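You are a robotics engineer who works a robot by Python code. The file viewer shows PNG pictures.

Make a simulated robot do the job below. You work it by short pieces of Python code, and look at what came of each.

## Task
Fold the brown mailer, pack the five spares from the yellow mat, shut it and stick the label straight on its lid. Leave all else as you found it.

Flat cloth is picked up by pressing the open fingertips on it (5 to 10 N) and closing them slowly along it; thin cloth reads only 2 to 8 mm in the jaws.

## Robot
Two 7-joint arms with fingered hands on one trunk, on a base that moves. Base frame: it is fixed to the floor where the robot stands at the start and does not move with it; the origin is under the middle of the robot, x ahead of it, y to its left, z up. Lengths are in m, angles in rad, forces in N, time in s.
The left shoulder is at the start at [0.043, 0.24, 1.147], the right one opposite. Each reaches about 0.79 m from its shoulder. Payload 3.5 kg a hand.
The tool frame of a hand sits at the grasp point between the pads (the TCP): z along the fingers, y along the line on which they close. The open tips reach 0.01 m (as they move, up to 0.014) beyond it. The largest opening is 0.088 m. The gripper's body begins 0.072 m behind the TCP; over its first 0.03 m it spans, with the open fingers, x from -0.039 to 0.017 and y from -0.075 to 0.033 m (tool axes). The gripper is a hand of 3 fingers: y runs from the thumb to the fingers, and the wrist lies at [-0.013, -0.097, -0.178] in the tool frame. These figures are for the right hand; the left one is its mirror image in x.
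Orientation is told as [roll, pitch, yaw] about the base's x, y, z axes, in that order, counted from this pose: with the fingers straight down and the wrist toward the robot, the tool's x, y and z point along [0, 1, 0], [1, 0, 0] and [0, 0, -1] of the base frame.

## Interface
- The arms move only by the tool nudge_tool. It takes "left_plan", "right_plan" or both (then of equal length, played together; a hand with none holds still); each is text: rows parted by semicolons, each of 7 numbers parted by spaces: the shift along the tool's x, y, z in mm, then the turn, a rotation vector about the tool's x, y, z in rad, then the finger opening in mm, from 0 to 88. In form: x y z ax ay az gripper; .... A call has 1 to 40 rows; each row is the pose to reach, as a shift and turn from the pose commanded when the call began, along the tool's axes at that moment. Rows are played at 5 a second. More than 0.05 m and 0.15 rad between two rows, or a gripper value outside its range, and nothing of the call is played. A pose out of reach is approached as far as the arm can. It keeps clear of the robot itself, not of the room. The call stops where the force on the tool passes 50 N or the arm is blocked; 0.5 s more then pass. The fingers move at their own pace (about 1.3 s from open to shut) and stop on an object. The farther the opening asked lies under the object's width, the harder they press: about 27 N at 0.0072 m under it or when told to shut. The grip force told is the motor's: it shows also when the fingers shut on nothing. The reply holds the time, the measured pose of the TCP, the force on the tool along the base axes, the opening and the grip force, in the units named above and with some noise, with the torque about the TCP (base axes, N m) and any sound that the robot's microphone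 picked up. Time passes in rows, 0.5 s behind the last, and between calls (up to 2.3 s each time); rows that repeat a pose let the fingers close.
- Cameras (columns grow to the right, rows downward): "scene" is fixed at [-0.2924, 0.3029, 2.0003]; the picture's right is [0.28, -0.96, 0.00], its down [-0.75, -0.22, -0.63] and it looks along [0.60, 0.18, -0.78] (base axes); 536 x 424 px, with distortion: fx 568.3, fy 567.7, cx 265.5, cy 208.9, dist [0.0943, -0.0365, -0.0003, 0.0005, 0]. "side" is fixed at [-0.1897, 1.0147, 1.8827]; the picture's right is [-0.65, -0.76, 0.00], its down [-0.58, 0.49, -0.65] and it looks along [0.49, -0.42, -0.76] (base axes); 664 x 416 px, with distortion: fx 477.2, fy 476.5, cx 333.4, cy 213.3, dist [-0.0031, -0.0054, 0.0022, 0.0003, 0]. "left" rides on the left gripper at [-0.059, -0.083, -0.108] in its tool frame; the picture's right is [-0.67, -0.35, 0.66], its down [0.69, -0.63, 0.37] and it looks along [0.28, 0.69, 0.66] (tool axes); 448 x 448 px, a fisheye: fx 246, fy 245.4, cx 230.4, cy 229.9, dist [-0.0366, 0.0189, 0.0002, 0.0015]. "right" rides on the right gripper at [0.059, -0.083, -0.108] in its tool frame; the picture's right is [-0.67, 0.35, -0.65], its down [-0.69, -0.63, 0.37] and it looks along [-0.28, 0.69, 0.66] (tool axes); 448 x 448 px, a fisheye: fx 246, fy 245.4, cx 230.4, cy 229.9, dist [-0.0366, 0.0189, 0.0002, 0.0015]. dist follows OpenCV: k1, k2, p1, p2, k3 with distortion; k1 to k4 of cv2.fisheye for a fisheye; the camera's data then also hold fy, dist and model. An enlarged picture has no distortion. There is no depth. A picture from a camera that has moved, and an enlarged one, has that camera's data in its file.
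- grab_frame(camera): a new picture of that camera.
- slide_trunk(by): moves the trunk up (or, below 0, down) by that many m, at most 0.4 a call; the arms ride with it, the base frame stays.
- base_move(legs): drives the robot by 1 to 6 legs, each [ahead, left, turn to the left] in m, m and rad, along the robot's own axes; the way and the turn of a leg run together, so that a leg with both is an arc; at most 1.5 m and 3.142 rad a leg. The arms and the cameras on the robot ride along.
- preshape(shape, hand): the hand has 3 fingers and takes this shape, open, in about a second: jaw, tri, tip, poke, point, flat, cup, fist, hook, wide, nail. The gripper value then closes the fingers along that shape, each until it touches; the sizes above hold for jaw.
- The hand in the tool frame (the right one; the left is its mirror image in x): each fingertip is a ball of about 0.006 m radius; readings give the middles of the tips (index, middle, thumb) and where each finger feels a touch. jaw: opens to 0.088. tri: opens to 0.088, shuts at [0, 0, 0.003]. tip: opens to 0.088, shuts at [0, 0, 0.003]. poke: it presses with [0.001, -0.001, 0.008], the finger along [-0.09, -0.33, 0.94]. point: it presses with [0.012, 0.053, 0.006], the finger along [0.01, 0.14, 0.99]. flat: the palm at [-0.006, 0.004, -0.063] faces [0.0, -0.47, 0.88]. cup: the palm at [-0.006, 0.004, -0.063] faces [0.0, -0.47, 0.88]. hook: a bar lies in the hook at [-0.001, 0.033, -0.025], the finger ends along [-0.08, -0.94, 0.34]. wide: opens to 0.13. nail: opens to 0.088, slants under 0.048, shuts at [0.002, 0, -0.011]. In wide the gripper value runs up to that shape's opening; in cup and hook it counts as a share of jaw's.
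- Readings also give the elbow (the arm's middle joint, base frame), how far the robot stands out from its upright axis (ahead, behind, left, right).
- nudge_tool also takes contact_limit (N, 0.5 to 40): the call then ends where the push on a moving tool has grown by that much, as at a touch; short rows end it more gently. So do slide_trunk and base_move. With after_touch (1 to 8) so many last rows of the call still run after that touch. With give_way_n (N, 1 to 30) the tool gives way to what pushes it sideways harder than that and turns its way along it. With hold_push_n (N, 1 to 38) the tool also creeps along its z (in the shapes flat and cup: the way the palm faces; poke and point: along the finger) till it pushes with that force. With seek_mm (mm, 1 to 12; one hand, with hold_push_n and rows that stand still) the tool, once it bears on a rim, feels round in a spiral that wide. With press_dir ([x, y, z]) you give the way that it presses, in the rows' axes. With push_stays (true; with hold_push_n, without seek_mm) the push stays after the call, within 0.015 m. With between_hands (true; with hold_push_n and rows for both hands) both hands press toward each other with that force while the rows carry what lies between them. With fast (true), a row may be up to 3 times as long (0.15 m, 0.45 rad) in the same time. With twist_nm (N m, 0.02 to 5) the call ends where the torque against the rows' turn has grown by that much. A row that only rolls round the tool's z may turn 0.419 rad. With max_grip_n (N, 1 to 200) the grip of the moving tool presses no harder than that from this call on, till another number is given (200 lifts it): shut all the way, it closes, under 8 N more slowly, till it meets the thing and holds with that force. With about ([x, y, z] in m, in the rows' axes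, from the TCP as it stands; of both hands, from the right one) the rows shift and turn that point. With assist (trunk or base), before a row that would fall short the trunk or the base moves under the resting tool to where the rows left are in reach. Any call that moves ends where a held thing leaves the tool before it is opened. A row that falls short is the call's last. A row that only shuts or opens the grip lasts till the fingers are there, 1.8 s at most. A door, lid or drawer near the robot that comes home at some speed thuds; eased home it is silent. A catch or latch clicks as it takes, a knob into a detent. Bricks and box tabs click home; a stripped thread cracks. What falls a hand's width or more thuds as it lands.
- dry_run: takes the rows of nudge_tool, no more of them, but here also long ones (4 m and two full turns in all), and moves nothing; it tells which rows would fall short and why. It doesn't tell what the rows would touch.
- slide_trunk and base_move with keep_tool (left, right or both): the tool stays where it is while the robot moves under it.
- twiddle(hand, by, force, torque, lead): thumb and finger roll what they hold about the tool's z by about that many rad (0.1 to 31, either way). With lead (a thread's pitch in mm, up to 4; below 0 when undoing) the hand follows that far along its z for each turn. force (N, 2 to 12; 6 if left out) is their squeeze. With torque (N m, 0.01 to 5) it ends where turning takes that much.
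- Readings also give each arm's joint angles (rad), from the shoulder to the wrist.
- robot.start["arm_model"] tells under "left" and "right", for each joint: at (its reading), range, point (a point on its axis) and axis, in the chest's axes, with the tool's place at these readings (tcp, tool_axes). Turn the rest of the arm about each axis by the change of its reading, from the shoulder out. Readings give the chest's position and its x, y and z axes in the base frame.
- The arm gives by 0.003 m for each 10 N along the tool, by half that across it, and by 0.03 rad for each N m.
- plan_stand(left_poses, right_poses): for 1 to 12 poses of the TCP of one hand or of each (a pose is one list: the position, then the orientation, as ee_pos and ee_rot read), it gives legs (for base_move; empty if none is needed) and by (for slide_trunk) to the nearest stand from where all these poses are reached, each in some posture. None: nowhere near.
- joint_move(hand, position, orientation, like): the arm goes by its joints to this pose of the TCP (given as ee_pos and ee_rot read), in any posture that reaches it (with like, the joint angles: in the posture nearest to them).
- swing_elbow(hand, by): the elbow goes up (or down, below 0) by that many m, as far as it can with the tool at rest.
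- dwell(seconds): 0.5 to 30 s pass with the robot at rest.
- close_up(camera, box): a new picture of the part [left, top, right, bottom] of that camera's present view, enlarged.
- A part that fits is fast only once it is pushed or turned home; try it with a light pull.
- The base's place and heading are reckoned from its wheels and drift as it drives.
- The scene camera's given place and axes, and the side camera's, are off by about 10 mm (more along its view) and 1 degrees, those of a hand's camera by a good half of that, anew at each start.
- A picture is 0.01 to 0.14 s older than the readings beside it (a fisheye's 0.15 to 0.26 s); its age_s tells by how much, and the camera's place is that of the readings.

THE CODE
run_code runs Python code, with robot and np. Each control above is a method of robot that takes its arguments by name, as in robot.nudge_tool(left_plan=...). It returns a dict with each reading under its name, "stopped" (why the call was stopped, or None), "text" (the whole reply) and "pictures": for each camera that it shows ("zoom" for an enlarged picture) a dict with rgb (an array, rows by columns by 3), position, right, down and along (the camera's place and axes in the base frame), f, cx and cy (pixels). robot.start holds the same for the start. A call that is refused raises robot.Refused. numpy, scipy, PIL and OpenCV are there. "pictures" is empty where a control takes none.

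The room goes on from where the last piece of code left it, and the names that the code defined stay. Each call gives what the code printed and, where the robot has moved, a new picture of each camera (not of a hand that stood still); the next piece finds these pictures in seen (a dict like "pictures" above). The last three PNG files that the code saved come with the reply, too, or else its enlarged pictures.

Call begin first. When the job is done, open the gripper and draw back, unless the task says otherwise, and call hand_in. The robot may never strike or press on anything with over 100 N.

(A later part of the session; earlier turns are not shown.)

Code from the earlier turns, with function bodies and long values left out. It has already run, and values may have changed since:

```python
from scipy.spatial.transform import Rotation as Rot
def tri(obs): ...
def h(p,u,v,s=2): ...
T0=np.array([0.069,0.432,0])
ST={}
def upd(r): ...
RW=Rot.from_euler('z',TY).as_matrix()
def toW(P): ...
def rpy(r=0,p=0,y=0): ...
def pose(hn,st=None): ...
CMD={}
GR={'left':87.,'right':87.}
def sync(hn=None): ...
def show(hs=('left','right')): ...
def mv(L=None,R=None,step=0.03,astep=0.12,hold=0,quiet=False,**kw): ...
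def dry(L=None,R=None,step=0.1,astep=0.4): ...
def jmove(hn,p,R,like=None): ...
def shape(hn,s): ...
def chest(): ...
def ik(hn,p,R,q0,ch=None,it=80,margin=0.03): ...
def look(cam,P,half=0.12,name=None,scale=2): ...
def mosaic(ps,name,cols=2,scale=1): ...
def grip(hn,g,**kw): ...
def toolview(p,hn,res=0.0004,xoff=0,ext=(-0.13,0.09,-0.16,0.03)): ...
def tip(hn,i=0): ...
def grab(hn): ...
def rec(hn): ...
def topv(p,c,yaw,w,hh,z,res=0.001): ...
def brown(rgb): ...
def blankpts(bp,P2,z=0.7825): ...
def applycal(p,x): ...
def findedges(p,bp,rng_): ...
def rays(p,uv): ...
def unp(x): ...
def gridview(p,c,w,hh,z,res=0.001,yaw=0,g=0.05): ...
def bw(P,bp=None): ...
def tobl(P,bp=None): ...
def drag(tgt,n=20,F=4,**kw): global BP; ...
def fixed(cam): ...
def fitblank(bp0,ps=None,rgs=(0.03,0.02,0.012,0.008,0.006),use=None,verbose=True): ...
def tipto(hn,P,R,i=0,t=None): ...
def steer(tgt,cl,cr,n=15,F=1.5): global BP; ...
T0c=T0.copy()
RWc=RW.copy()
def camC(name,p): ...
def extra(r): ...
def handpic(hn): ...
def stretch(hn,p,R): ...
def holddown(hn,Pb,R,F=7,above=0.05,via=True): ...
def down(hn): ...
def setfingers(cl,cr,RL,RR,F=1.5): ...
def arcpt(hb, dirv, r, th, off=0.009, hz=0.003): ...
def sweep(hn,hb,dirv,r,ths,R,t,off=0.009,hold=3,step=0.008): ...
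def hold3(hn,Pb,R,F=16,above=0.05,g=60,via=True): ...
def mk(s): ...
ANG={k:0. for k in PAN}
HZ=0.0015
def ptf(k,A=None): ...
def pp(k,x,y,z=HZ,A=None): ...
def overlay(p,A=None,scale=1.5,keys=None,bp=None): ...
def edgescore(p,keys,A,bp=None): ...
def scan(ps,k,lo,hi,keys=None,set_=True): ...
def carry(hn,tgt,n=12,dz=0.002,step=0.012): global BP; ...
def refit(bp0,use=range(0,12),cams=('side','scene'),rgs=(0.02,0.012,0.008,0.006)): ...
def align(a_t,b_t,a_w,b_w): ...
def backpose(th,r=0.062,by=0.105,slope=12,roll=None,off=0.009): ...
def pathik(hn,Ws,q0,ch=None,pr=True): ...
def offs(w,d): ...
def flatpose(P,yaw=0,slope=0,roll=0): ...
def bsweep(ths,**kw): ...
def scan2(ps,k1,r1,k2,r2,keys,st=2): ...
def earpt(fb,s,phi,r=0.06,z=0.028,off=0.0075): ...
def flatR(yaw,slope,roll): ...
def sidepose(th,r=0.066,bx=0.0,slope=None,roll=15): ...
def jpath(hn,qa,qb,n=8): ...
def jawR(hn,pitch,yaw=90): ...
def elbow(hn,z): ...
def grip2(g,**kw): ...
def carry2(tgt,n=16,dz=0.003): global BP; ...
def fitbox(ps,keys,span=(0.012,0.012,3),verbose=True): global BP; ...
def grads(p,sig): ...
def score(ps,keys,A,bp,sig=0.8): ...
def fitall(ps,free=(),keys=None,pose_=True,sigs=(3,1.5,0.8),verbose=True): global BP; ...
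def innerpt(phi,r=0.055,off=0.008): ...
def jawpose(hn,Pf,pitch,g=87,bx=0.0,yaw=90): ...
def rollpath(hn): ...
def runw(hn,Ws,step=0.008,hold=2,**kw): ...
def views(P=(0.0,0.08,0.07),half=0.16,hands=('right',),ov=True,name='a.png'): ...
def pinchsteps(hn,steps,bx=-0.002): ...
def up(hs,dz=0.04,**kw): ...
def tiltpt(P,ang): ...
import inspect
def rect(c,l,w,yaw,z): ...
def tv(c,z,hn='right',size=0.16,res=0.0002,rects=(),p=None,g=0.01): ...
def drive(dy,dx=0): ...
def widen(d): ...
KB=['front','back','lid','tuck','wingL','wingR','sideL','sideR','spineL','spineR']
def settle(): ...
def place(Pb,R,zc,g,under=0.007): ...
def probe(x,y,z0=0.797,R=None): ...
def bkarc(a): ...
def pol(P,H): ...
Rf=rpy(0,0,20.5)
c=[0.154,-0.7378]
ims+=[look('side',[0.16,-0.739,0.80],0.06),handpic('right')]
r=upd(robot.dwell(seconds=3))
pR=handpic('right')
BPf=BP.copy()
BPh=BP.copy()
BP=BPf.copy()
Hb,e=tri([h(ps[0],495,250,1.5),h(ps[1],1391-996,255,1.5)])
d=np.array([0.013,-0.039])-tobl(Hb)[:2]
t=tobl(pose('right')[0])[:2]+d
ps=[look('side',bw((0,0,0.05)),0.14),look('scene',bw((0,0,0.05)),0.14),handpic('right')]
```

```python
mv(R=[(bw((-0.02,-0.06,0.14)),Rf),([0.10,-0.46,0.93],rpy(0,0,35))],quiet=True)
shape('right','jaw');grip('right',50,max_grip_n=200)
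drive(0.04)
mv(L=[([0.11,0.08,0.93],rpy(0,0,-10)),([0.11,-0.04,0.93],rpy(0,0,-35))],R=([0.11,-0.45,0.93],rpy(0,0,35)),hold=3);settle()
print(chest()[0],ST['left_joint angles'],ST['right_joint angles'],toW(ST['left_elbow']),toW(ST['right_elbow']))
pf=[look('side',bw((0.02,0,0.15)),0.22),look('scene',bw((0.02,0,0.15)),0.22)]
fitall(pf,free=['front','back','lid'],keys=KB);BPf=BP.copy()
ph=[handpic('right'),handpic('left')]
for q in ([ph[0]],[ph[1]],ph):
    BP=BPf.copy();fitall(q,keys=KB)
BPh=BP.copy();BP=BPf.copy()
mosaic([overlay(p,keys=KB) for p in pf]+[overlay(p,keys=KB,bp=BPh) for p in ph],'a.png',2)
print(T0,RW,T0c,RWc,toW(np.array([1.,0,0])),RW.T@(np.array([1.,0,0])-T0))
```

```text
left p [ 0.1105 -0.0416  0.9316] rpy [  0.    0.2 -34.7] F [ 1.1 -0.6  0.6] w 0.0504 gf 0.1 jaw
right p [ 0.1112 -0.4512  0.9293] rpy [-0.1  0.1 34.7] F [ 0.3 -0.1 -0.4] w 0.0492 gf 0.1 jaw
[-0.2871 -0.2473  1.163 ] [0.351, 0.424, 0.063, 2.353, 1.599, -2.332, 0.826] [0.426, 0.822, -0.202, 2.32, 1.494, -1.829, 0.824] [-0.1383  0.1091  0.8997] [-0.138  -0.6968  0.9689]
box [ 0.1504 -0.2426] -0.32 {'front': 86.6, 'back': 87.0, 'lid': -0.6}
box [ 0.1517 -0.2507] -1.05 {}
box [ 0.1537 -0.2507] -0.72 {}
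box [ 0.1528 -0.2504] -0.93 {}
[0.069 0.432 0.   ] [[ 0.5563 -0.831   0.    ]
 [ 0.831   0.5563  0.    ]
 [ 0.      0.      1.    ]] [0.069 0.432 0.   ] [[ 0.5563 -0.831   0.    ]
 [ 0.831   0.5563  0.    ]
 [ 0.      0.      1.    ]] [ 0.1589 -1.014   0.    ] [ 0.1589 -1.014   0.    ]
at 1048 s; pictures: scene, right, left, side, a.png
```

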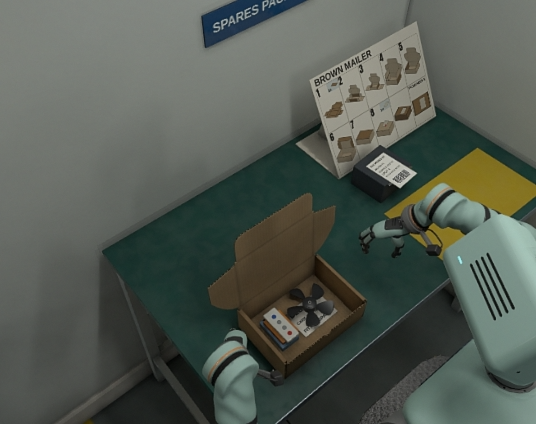

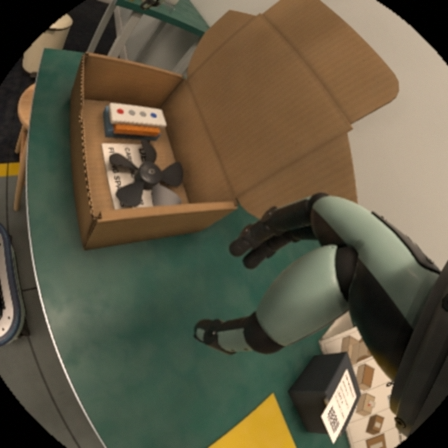

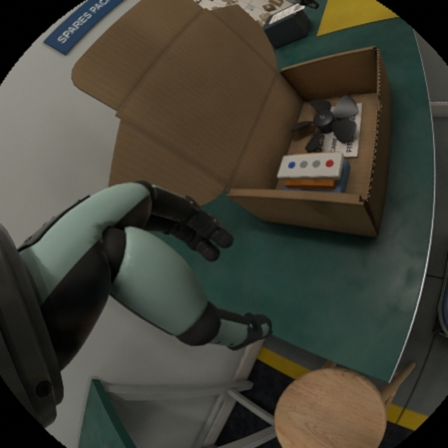

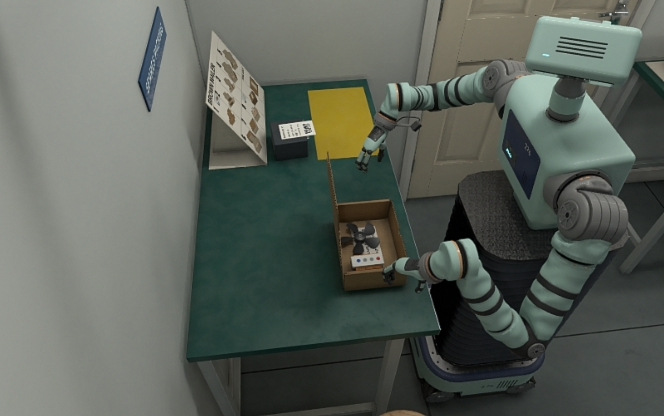

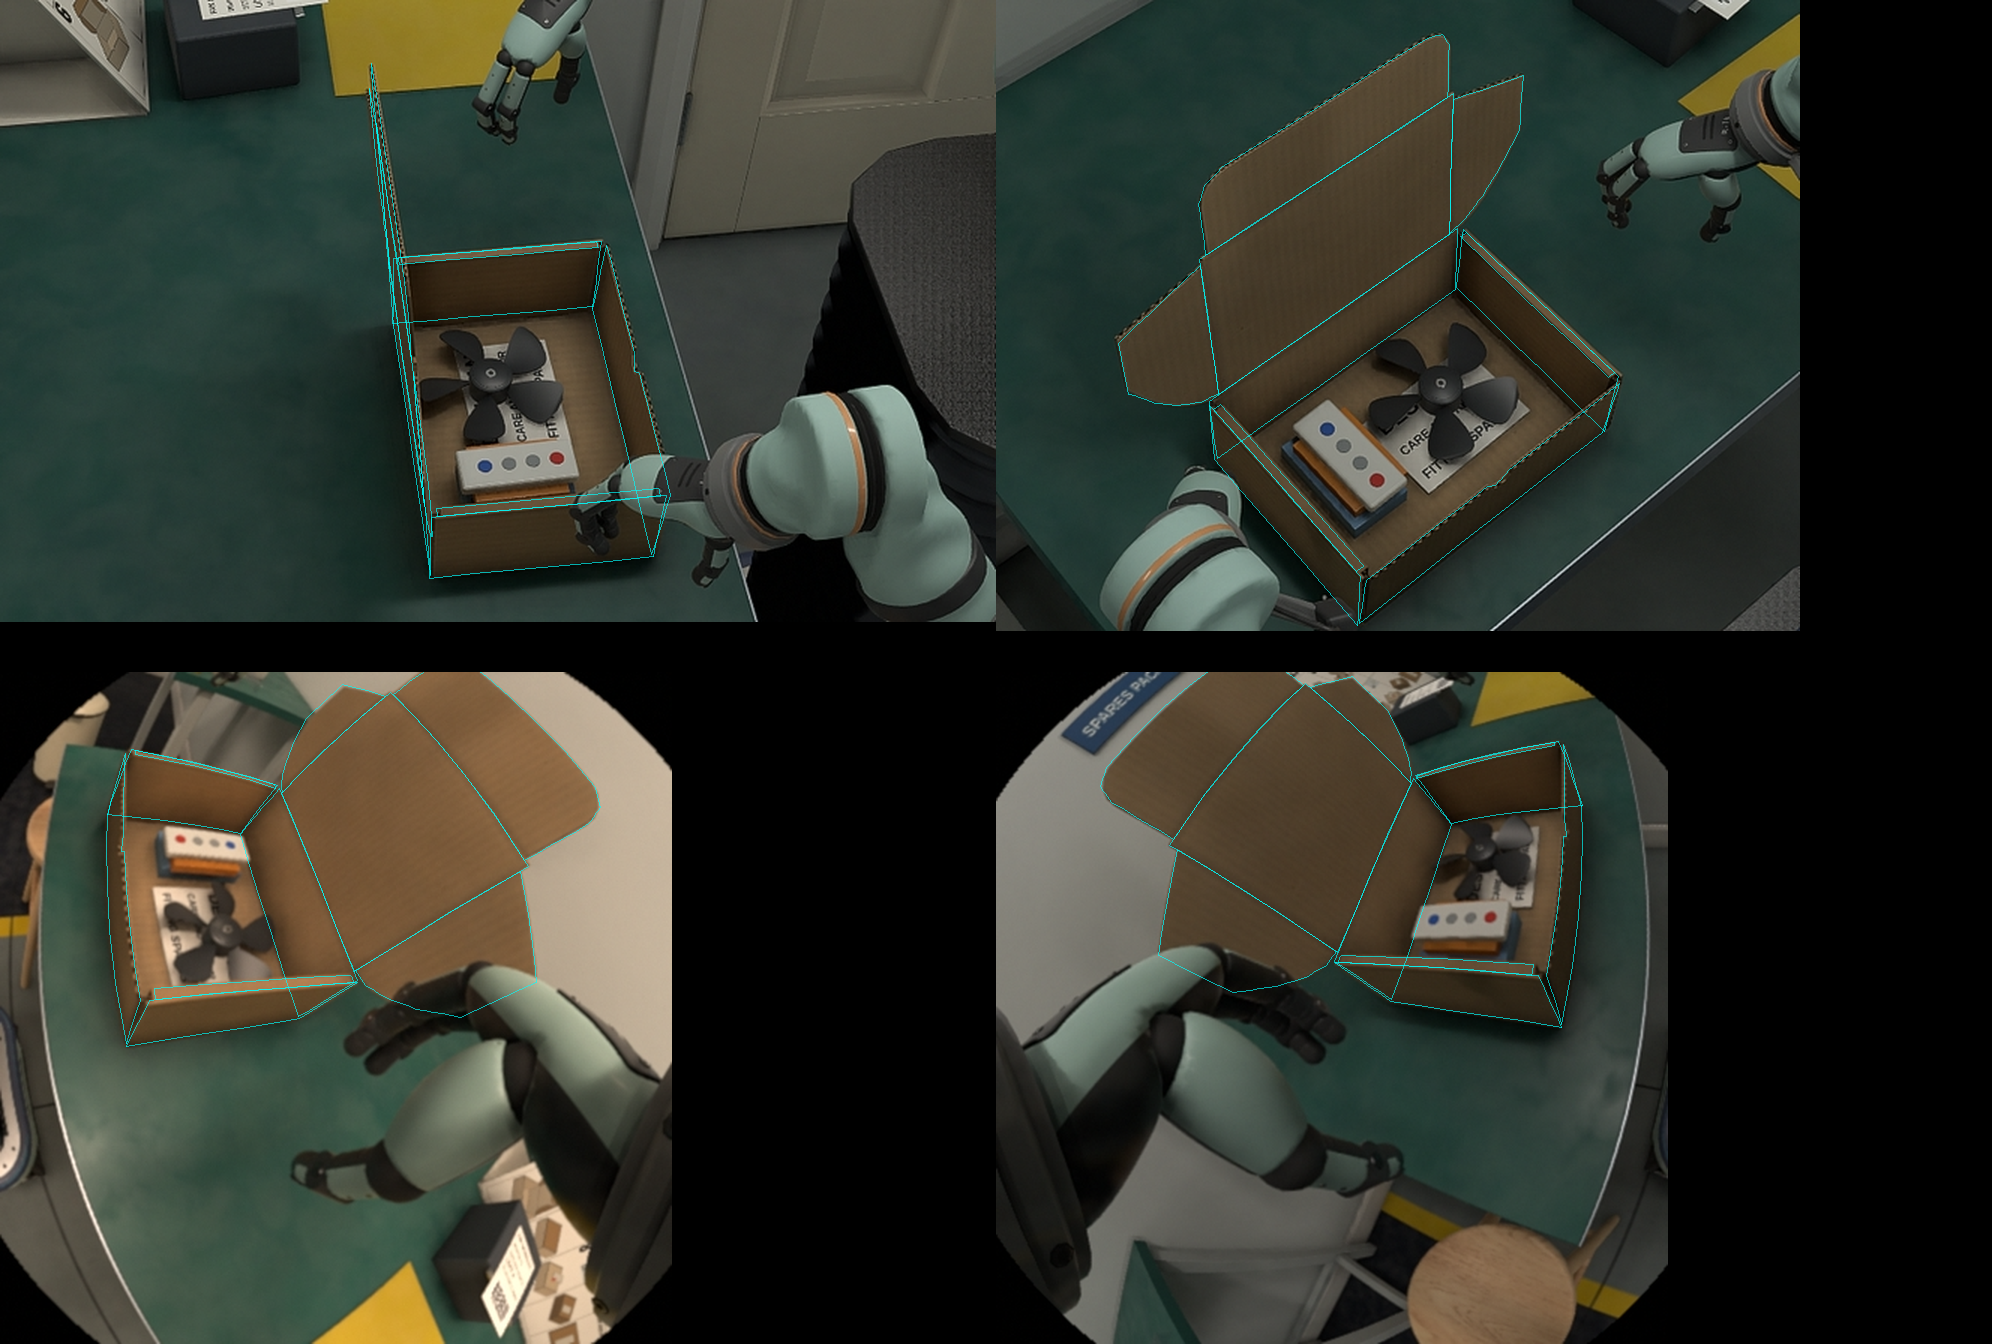

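```python
def recal(BPh,BPf):
    global T0,RW
    d=BPf[2]-BPh[2];RWn=RW@Rot.from_euler('z',-d).as_matrix()
    T0=T0+RW@np.r_[BPh[:2],0]-RWn@np.r_[BPf[:2],0];RW=RWn
recal(BPh,BPf);sync();show()
ph=[handpic('right'),handpic('left')];fitall(ph,keys=KB);BP=BPf.copy()
Rx=lambda a:Rot.from_euler('x',a,degrees=True).as_matrix()
Ry=lambda a:Rot.from_euler('y',a,degrees=True).as_matrix()
Rz=lambda a:Rot.from_euler('z',a,degrees=True).as_matrix()
def sideR(hn,turn=0,dn=0,lean=0):
    # z inward; turn>0 swings z toward +X; dn>0 tips z downward; lean = lid angle from vertical toward the robot
    s=1 if hn=='right' else -1
    R=np.array([[0,1,0],[0,0,s],[s,0,0.]])
    return Rz(np.degrees(BP[2]))@Ry(-lean)@Rz(-s*turn)@Rx(-s*dn)@R
def AA(**k): A=dict(ANG);A.update(k);return A
lean0=ANG['back']+ANG['lid']-90
print(HZ,lean0,pp('lid',0.1605,0),pp('lid',0.3195,0))
RL=sideR('left',0,25,lean0);PL=bw(pp('lid',0.1605+0.135,0.113))
WL=[([0.16,0.02,0.98],Rz(-10)@sideR('left',0,60)),(PL-RL[:,2]*0.09,RL),(PL,RL)]
dry(L=WL)
tf=np.array([-0.002,0.031,0.003])
def tuckW(th,y=0.07,s=0.055,off=0.008):
    R=rpy(0,np.interp(th,[0,60,100],[-20,-20,-10]),10)
    return tipto('right',bw(pp('tuck',0.3195+s,y,HZ-off,AA(tuck=th))),R,t=tf)
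w0=tuckW(-8)
WR=[([0.12,-0.42,1.05],rpy(0,-20,20)),(w0[0]+[-0.03,-0.08,0.05],w0[1]),(w0[0]+[0,0,0.04],w0[1]),w0]+[tuckW(t) for t in(20,50,80,100)]
dry(R=WR)
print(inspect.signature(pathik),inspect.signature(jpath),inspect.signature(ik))
```

```text
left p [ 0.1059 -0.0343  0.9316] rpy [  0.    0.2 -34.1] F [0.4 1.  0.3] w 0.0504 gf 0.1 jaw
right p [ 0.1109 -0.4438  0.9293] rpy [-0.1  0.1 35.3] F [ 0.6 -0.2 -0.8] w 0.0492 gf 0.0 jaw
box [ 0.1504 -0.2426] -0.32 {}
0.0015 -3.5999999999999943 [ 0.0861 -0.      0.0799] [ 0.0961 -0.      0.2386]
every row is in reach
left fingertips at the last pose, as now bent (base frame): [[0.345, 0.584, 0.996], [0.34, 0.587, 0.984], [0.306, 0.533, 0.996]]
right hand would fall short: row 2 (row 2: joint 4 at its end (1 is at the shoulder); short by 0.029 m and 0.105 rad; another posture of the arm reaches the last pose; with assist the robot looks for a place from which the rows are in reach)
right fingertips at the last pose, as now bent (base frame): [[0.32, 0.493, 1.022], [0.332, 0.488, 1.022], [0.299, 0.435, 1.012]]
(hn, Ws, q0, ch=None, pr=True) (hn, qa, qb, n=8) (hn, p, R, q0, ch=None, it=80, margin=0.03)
at 1048 s; pictures: scene, side
```

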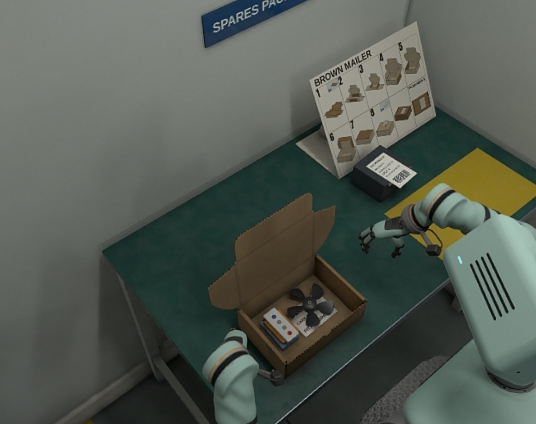

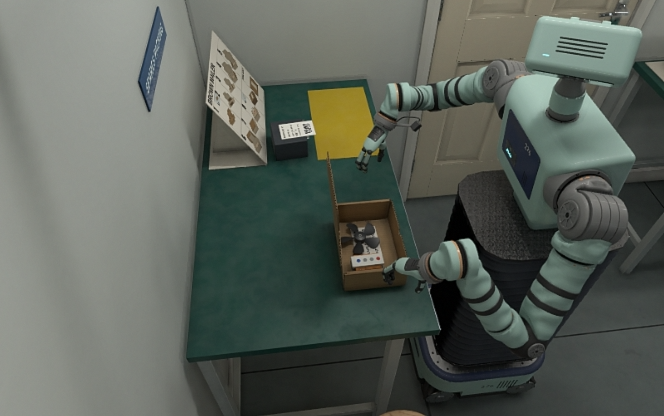

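```python
WL=[([0.16,0.02,0.98],Rz(-10)@sideR('left',0,60)),(PL-RL[:,2]*0.135,RL),(PL-RL[:,2]*0.09,RL)]
grip('left',44,max_grip_n=200)
mv(L=WL,hold=2)
WR=[([0.155,-0.28,0.98],rpy(0,0,35)),([0.165,-0.20,1.08],rpy(0,-10,20)),([0.175,-0.19,1.125],w0[1]),(w0[0]+[0,0,0.045],w0[1]),w0]
dry(R=WR+[tuckW(t) for t in(20,50,80,100)])
print(ST['left_joint angles'],toW(ST['left_elbow']))
mv(L=(PL,RL),step=0.015,contact_limit=3,hold=2);settle()
ps=views((0.09,0.1,0.2),half=0.12,hands=('left',))
```

```text
left p [ 0.2481 -0.0487  1.0348] rpy [-65.1   3.3  -0.2] F [-1.1  0.1 -0.1] w 0.044 gf 0.1 jaw
every row is in reach
right fingertips at the last pose, as now bent (base frame): [[0.32, 0.493, 1.022], [0.332, 0.488, 1.022], [0.299, 0.435, 1.012]]
[0.642, 0.278, 0.408, 1.789, 1.693, -1.883, 1.253] [-0.063   0.0634  0.9225]
left p [ 0.2455 -0.132   0.9953] rpy [-65.1   3.2  -0.2] F [-0.2 -0.6  0.6] w 0.044 gf 0.1 jaw
at 1057 s; pictures: scene, left, side, a.png
```

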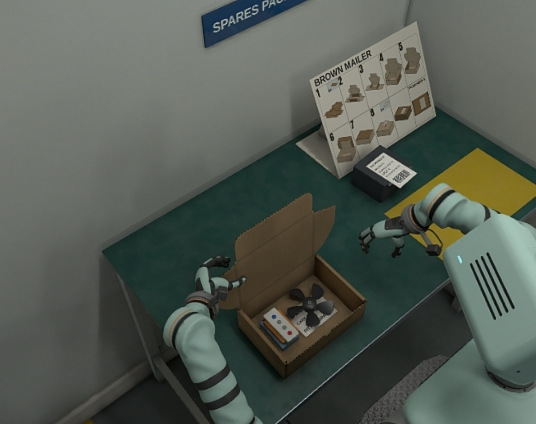

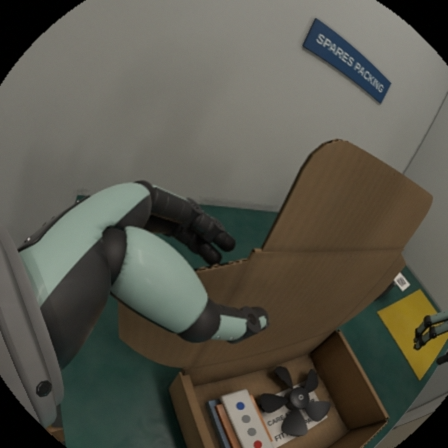

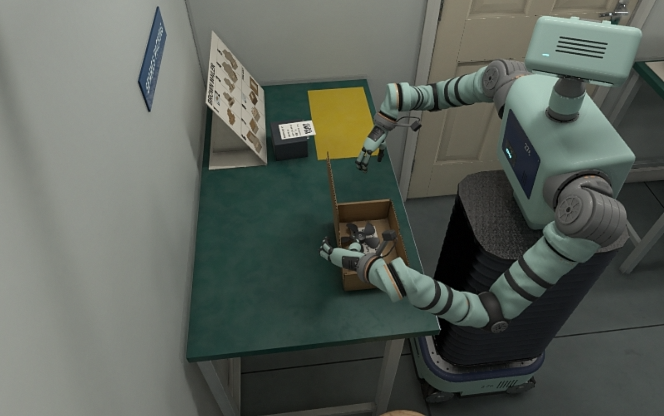

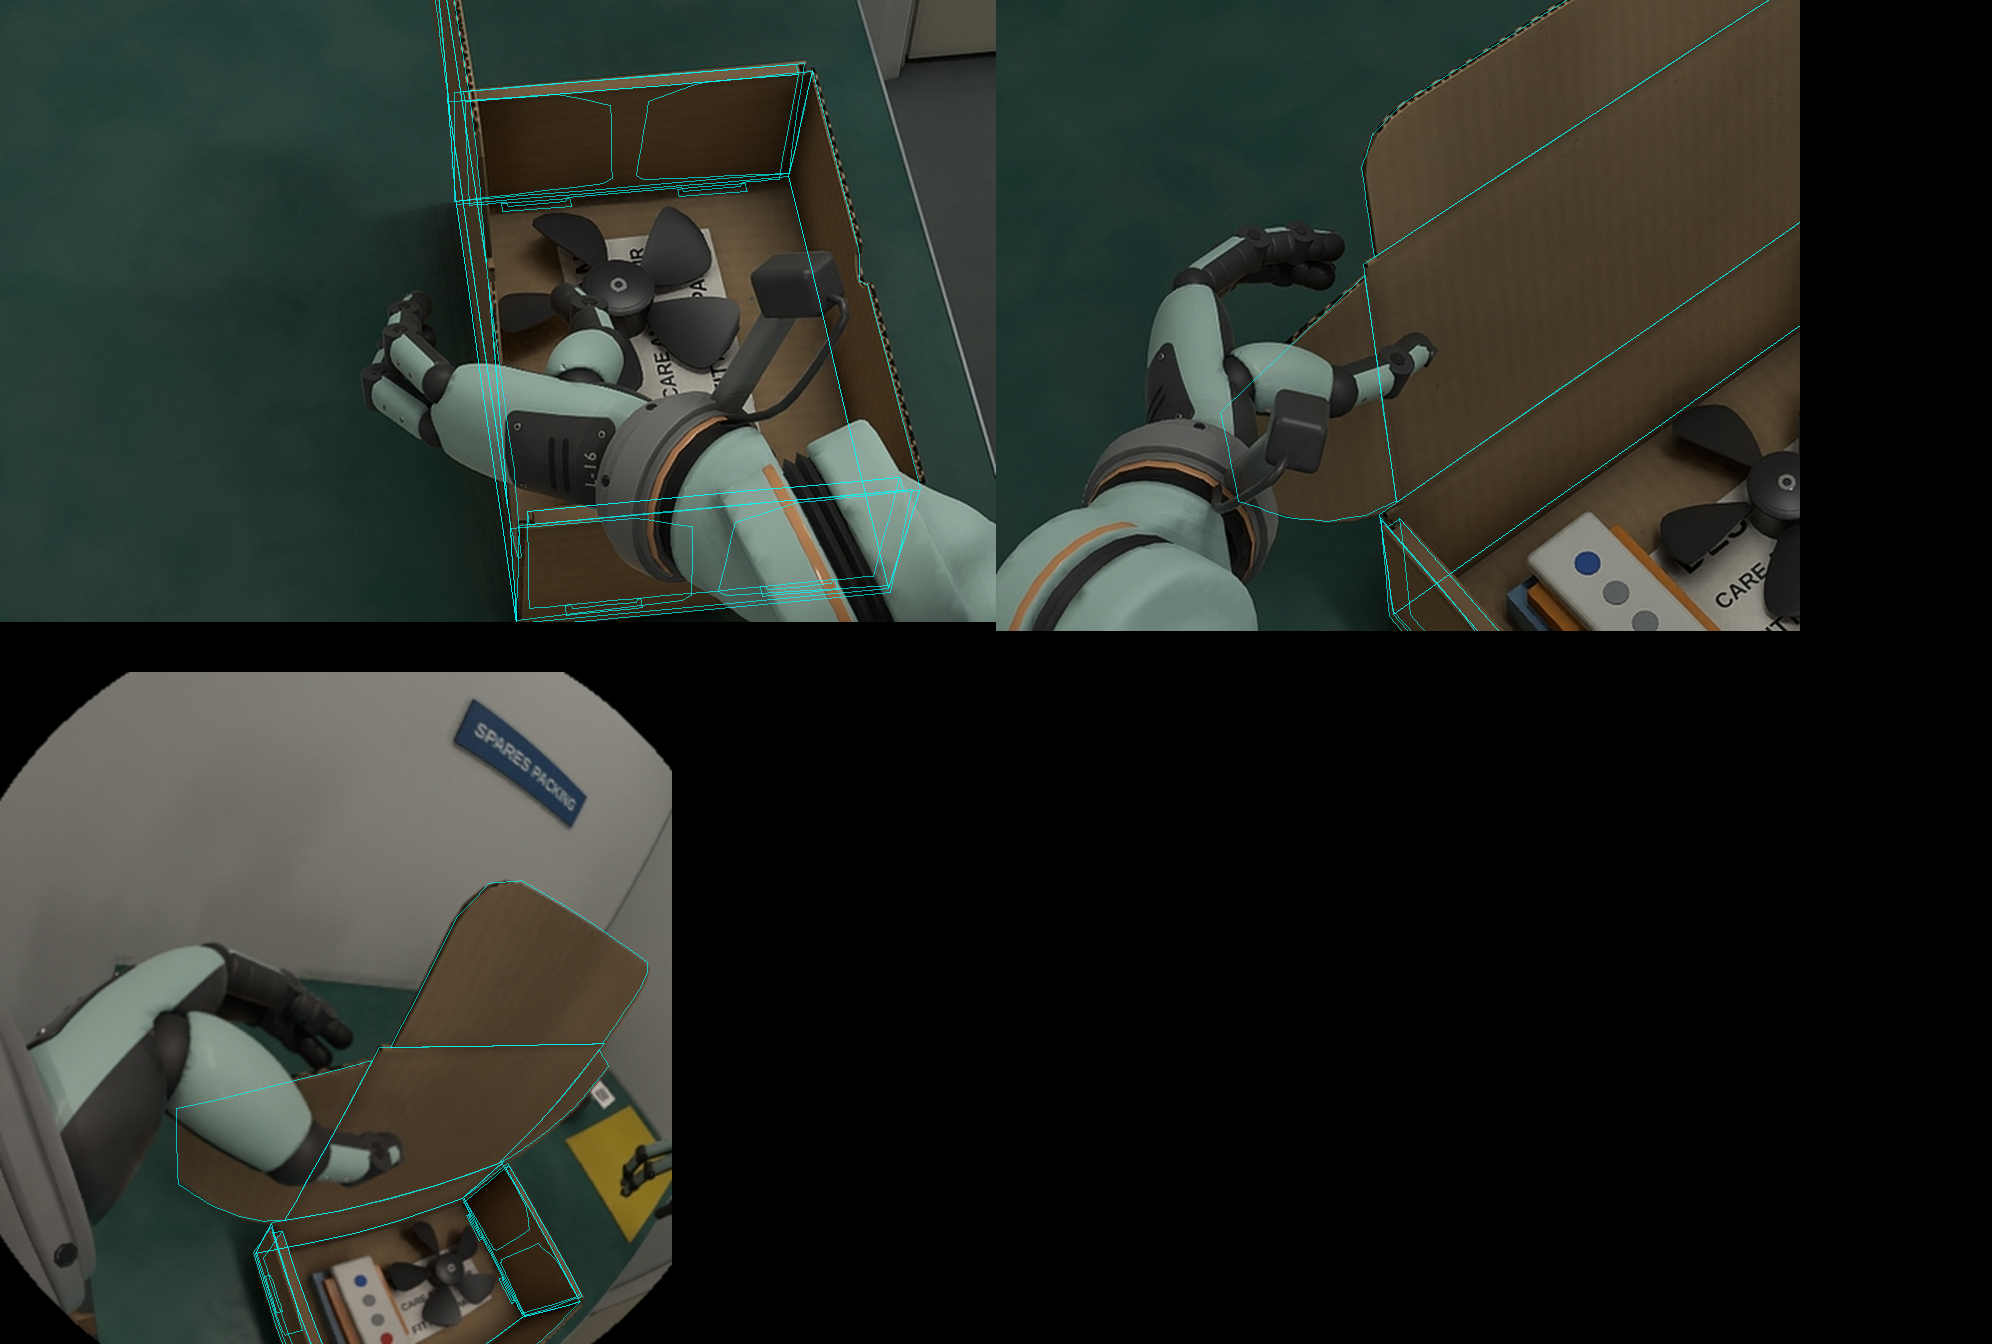

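```python
r=grip('left',0,max_grip_n=22);extra(r)
r=mv(L=(None,),hold=7,hold_push_n=8,push_stays=True,press_dir=down('left'))
mv(R=WR[:-1],quiet=True)
mv(R=w0,step=0.01,contact_limit=2,hold=2);settle();show()
print(ST['right_joint angles'],toW(ST['right_elbow']))
ps=[look('side',bw((0.08,0.05,0.24)),0.13),look('scene',bw((0.08,0.05,0.24)),0.13),handpic('right'),handpic('left')]
mosaic([overlay(p,keys=KB) for p in ps],'a.png',2)
```

```text
>> left_touch: [[-0.0066, -0.0025, 0.0034], [0.0101, -0.0022, 0.0032], [-0.0003, -0.0049, 0.002]]
  >> left_touch: [[-0.0065, -0.0018, 0.0023], [0.0089, -0.002, 0.0024], [-0.001, -0.0057, 0.0018]]
left p [ 0.2464 -0.1316  0.9952] rpy [-65.3   3.   -0.1] F [0.4 0.1 8.2] w 0.0 gf 22.5 jaw
  >> left_touch: [[-0.0045, -0.0012, 0.0032], [0.0097, -0.002, 0.0029], [0.0002, -0.0044, 0.002]]
right p [ 0.2348 -0.1791  1.0631] rpy [ -0.3 -19.9  10.4] F [ 0.9  0.4 -0.2] w 0.0492 gf 0.1 jaw
left p [ 0.2461 -0.1305  0.9951] rpy [-65.3   3.2  -0.3] F [ 0.4 -1.9  7.8] w 0.0 gf 22.3 jaw
right p [ 0.2348 -0.179   1.0631] rpy [ -0.3 -19.9  10.4] F [-0.1  0.1  0.4] w 0.0492 gf 0.2 jaw
[1.353, 0.311, -0.855, 1.789, 1.016, -2.058, 1.796] [ 0.0581 -0.4753  1.0826]
at 1069 s; pictures: scene, right, left, side, a.png
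```

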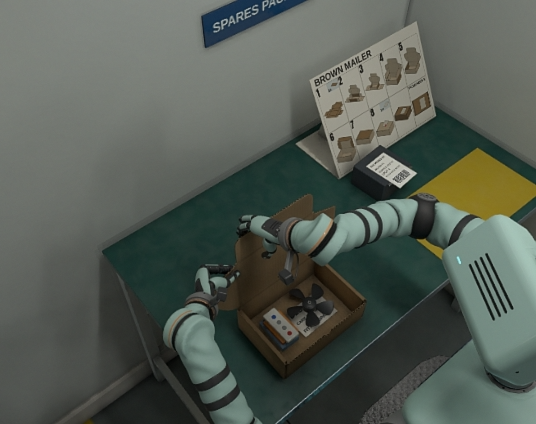

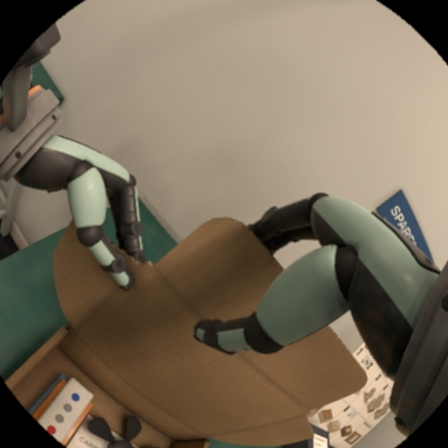

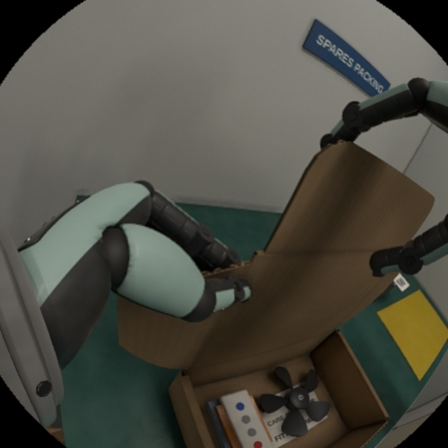

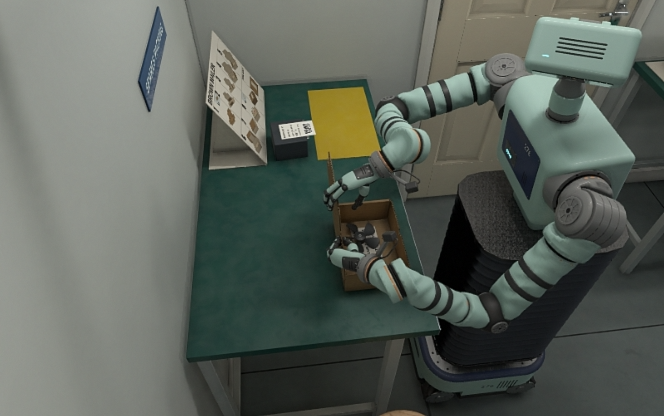

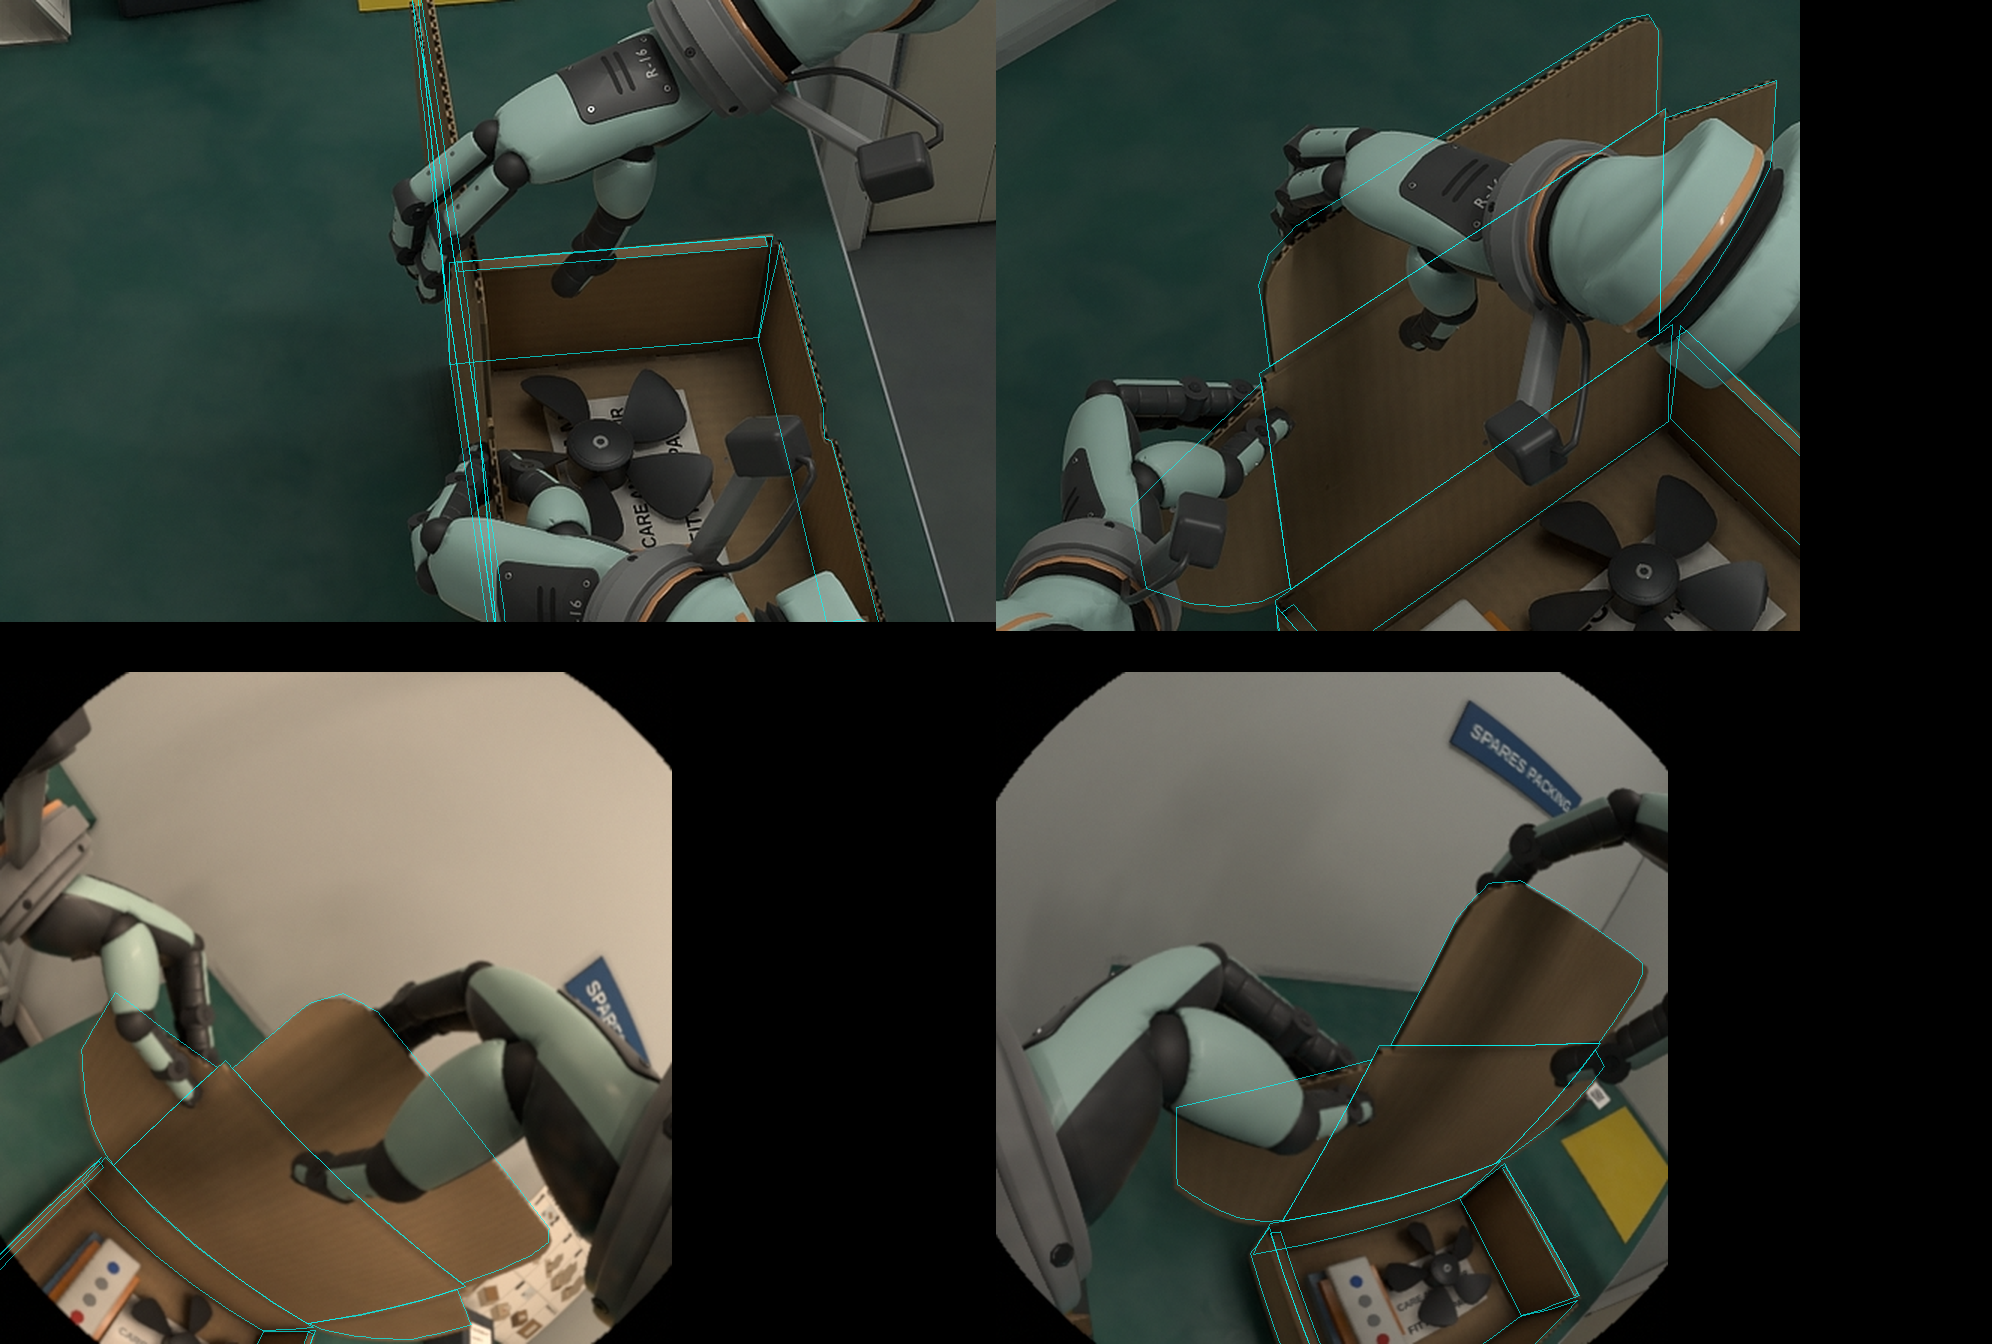

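```python
ANG['lid']=0.6
def runW(Ws,hn='R',**kw): return mv(**{hn:Ws},step=0.006,astep=0.06,**kw)
r=runW([tuckW(t) for t in np.arange(0,61,5)],hold=3,contact_limit=10);show()
ps=[look('side',bw((0.06,0.0,0.2)),0.17),look('scene',bw((0.06,0.0,0.2)),0.17),handpic('right'),handpic('left')]
ANG['tuck']=58;fitall(ps,free=['lid','tuck'],keys=KB)
mosaic([overlay(p,keys=KB) for p in ps],'a.png',2)
```

```text
>> left_touch: [[-0.0051, -0.0028, 0.0017], [0.0115, -0.003, 0.0022], [0.0004, -0.0068, 0.0013]] | right_touch: [[0.0048, 0.0257, 0.0051], -, -]
right p [ 0.1708 -0.1773  1.0479] rpy [ -0.3 -20.2  10.4] F [3.8 1.9 3.4] w 0.0489 gf 0.1 jaw
left p [ 0.2446 -0.1328  0.9943] rpy [-65.3   3.2  -0.4] F [-4.4 -3.7  8.7] w 0.0 gf 22.5 jaw
right p [ 0.1708 -0.1773  1.0479] rpy [ -0.3 -20.2  10.4] F [3.8 1.9 3.4] w 0.0489 gf 0.1 jaw
box [ 0.1499 -0.2379] -2.56 {'lid': 3.3, 'tuck': 52.6}
at 1073 s; pictures: scene, right, side, a.png
```

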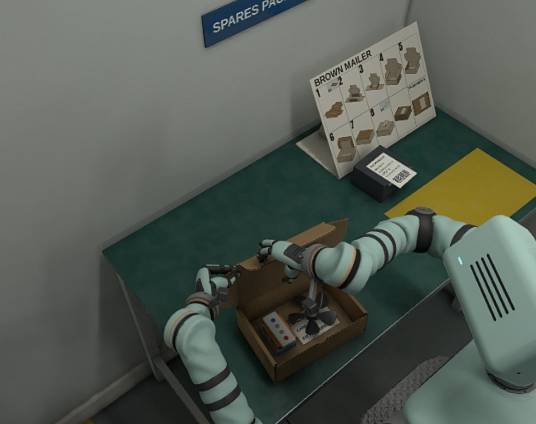

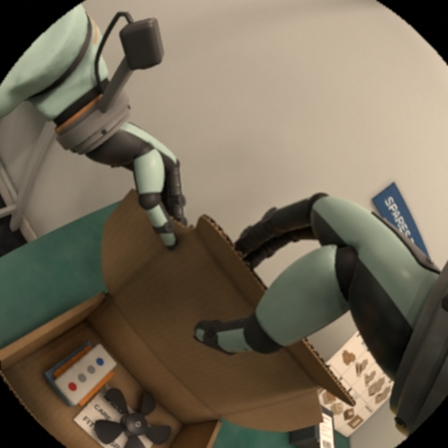

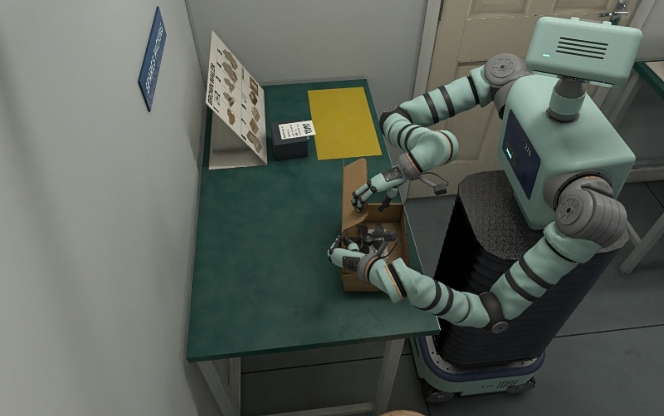

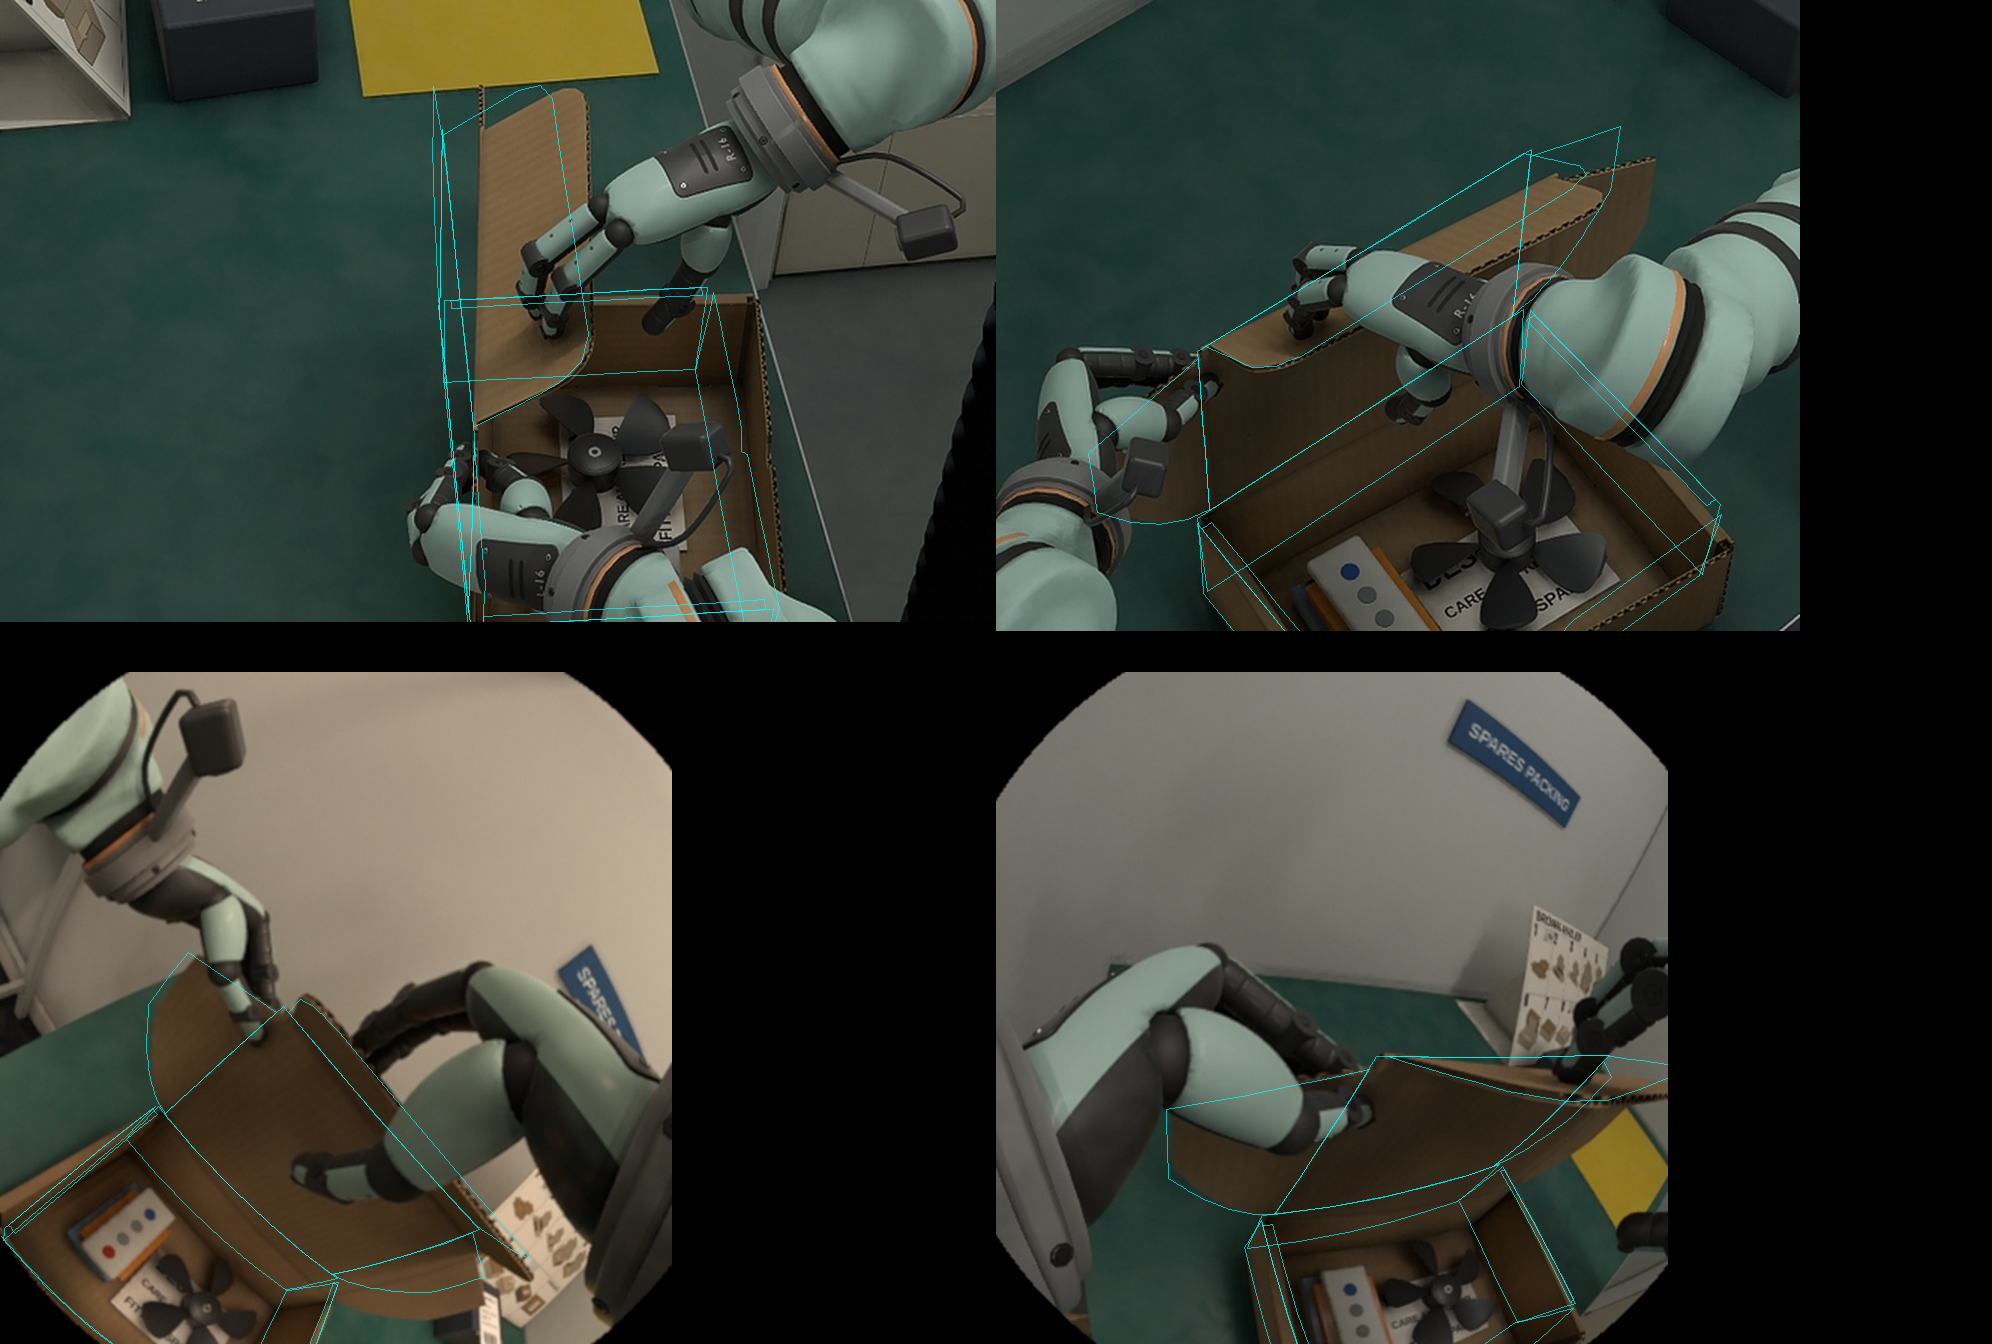

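```python
from scipy.optimize import minimize
def fit2(ps,free=(),keys=None,sigs=(4,2,1),starts=None,pose_=True):
    global BP
    keys=keys or KB
    x0=np.array([BP[0]*1000,BP[1]*1000,np.degrees(BP[2])*2.5]+[ANG[k]*(2.5 if k=='lid' else 1) for k in free],float)
    n0=0 if pose_ else 3
    def un(v):
        x=np.r_[x0[:n0],v]
        A=dict(ANG);A.update({k:float(a/(2.5 if k=='lid' else 1)) for k,a in zip(free,x[3:])});return A,np.array([x[0]/1000,x[1]/1000,np.radians(x[2]/2.5)])
    v=x0[n0:].copy()
    for sig in sigs:
        f=lambda v:-score(ps,keys,*un(v),sig)
        res=minimize(f,v,method='Nelder-Mead',options=dict(initial_simplex=np.vstack([v,v+np.eye(len(v))*sig*1.2]),xatol=0.15,fatol=1e9,maxfev=260));v=res.x
    A,BP=un(v);ANG.update(A)
    print('box',BP[:2].round(4),np.degrees(BP[2]).round(2),{k:round(ANG[k],1) for k in free},'score',round(-res.fun,2))
piv=np.array([0.243,-0.131]);a=np.radians(-9);Rr=np.array([[np.cos(a),-np.sin(a)],[np.sin(a),np.cos(a)]])
BP=np.r_[piv+Rr@(BPf[:2]-piv),BPf[2]+a];ANG['lid']=2;ANG['tuck']=54
import time;t=time.time();fit2(ps,['lid','tuck']);print(time.time()-t)
mosaic([overlay(p,keys=KB) for p in ps],'a.png',2)
Rt,tt=ptf('tuck');print('finger in tuck frame',Rt.T@(tobl(tip('right',0))-tt),Rt.T@(tobl(tip('right',1))-tt))
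```

```text
box [ 0.1376 -0.2314] -8.04 {'lid': 2.3, 'tuck': 52.6} score 28296.93
3.758592367172241
finger in tuck frame [ 0.3714  0.0725 -0.004 ] [ 0.3676  0.0592 -0.0086]
at 1073 s; pictures: a.png
```

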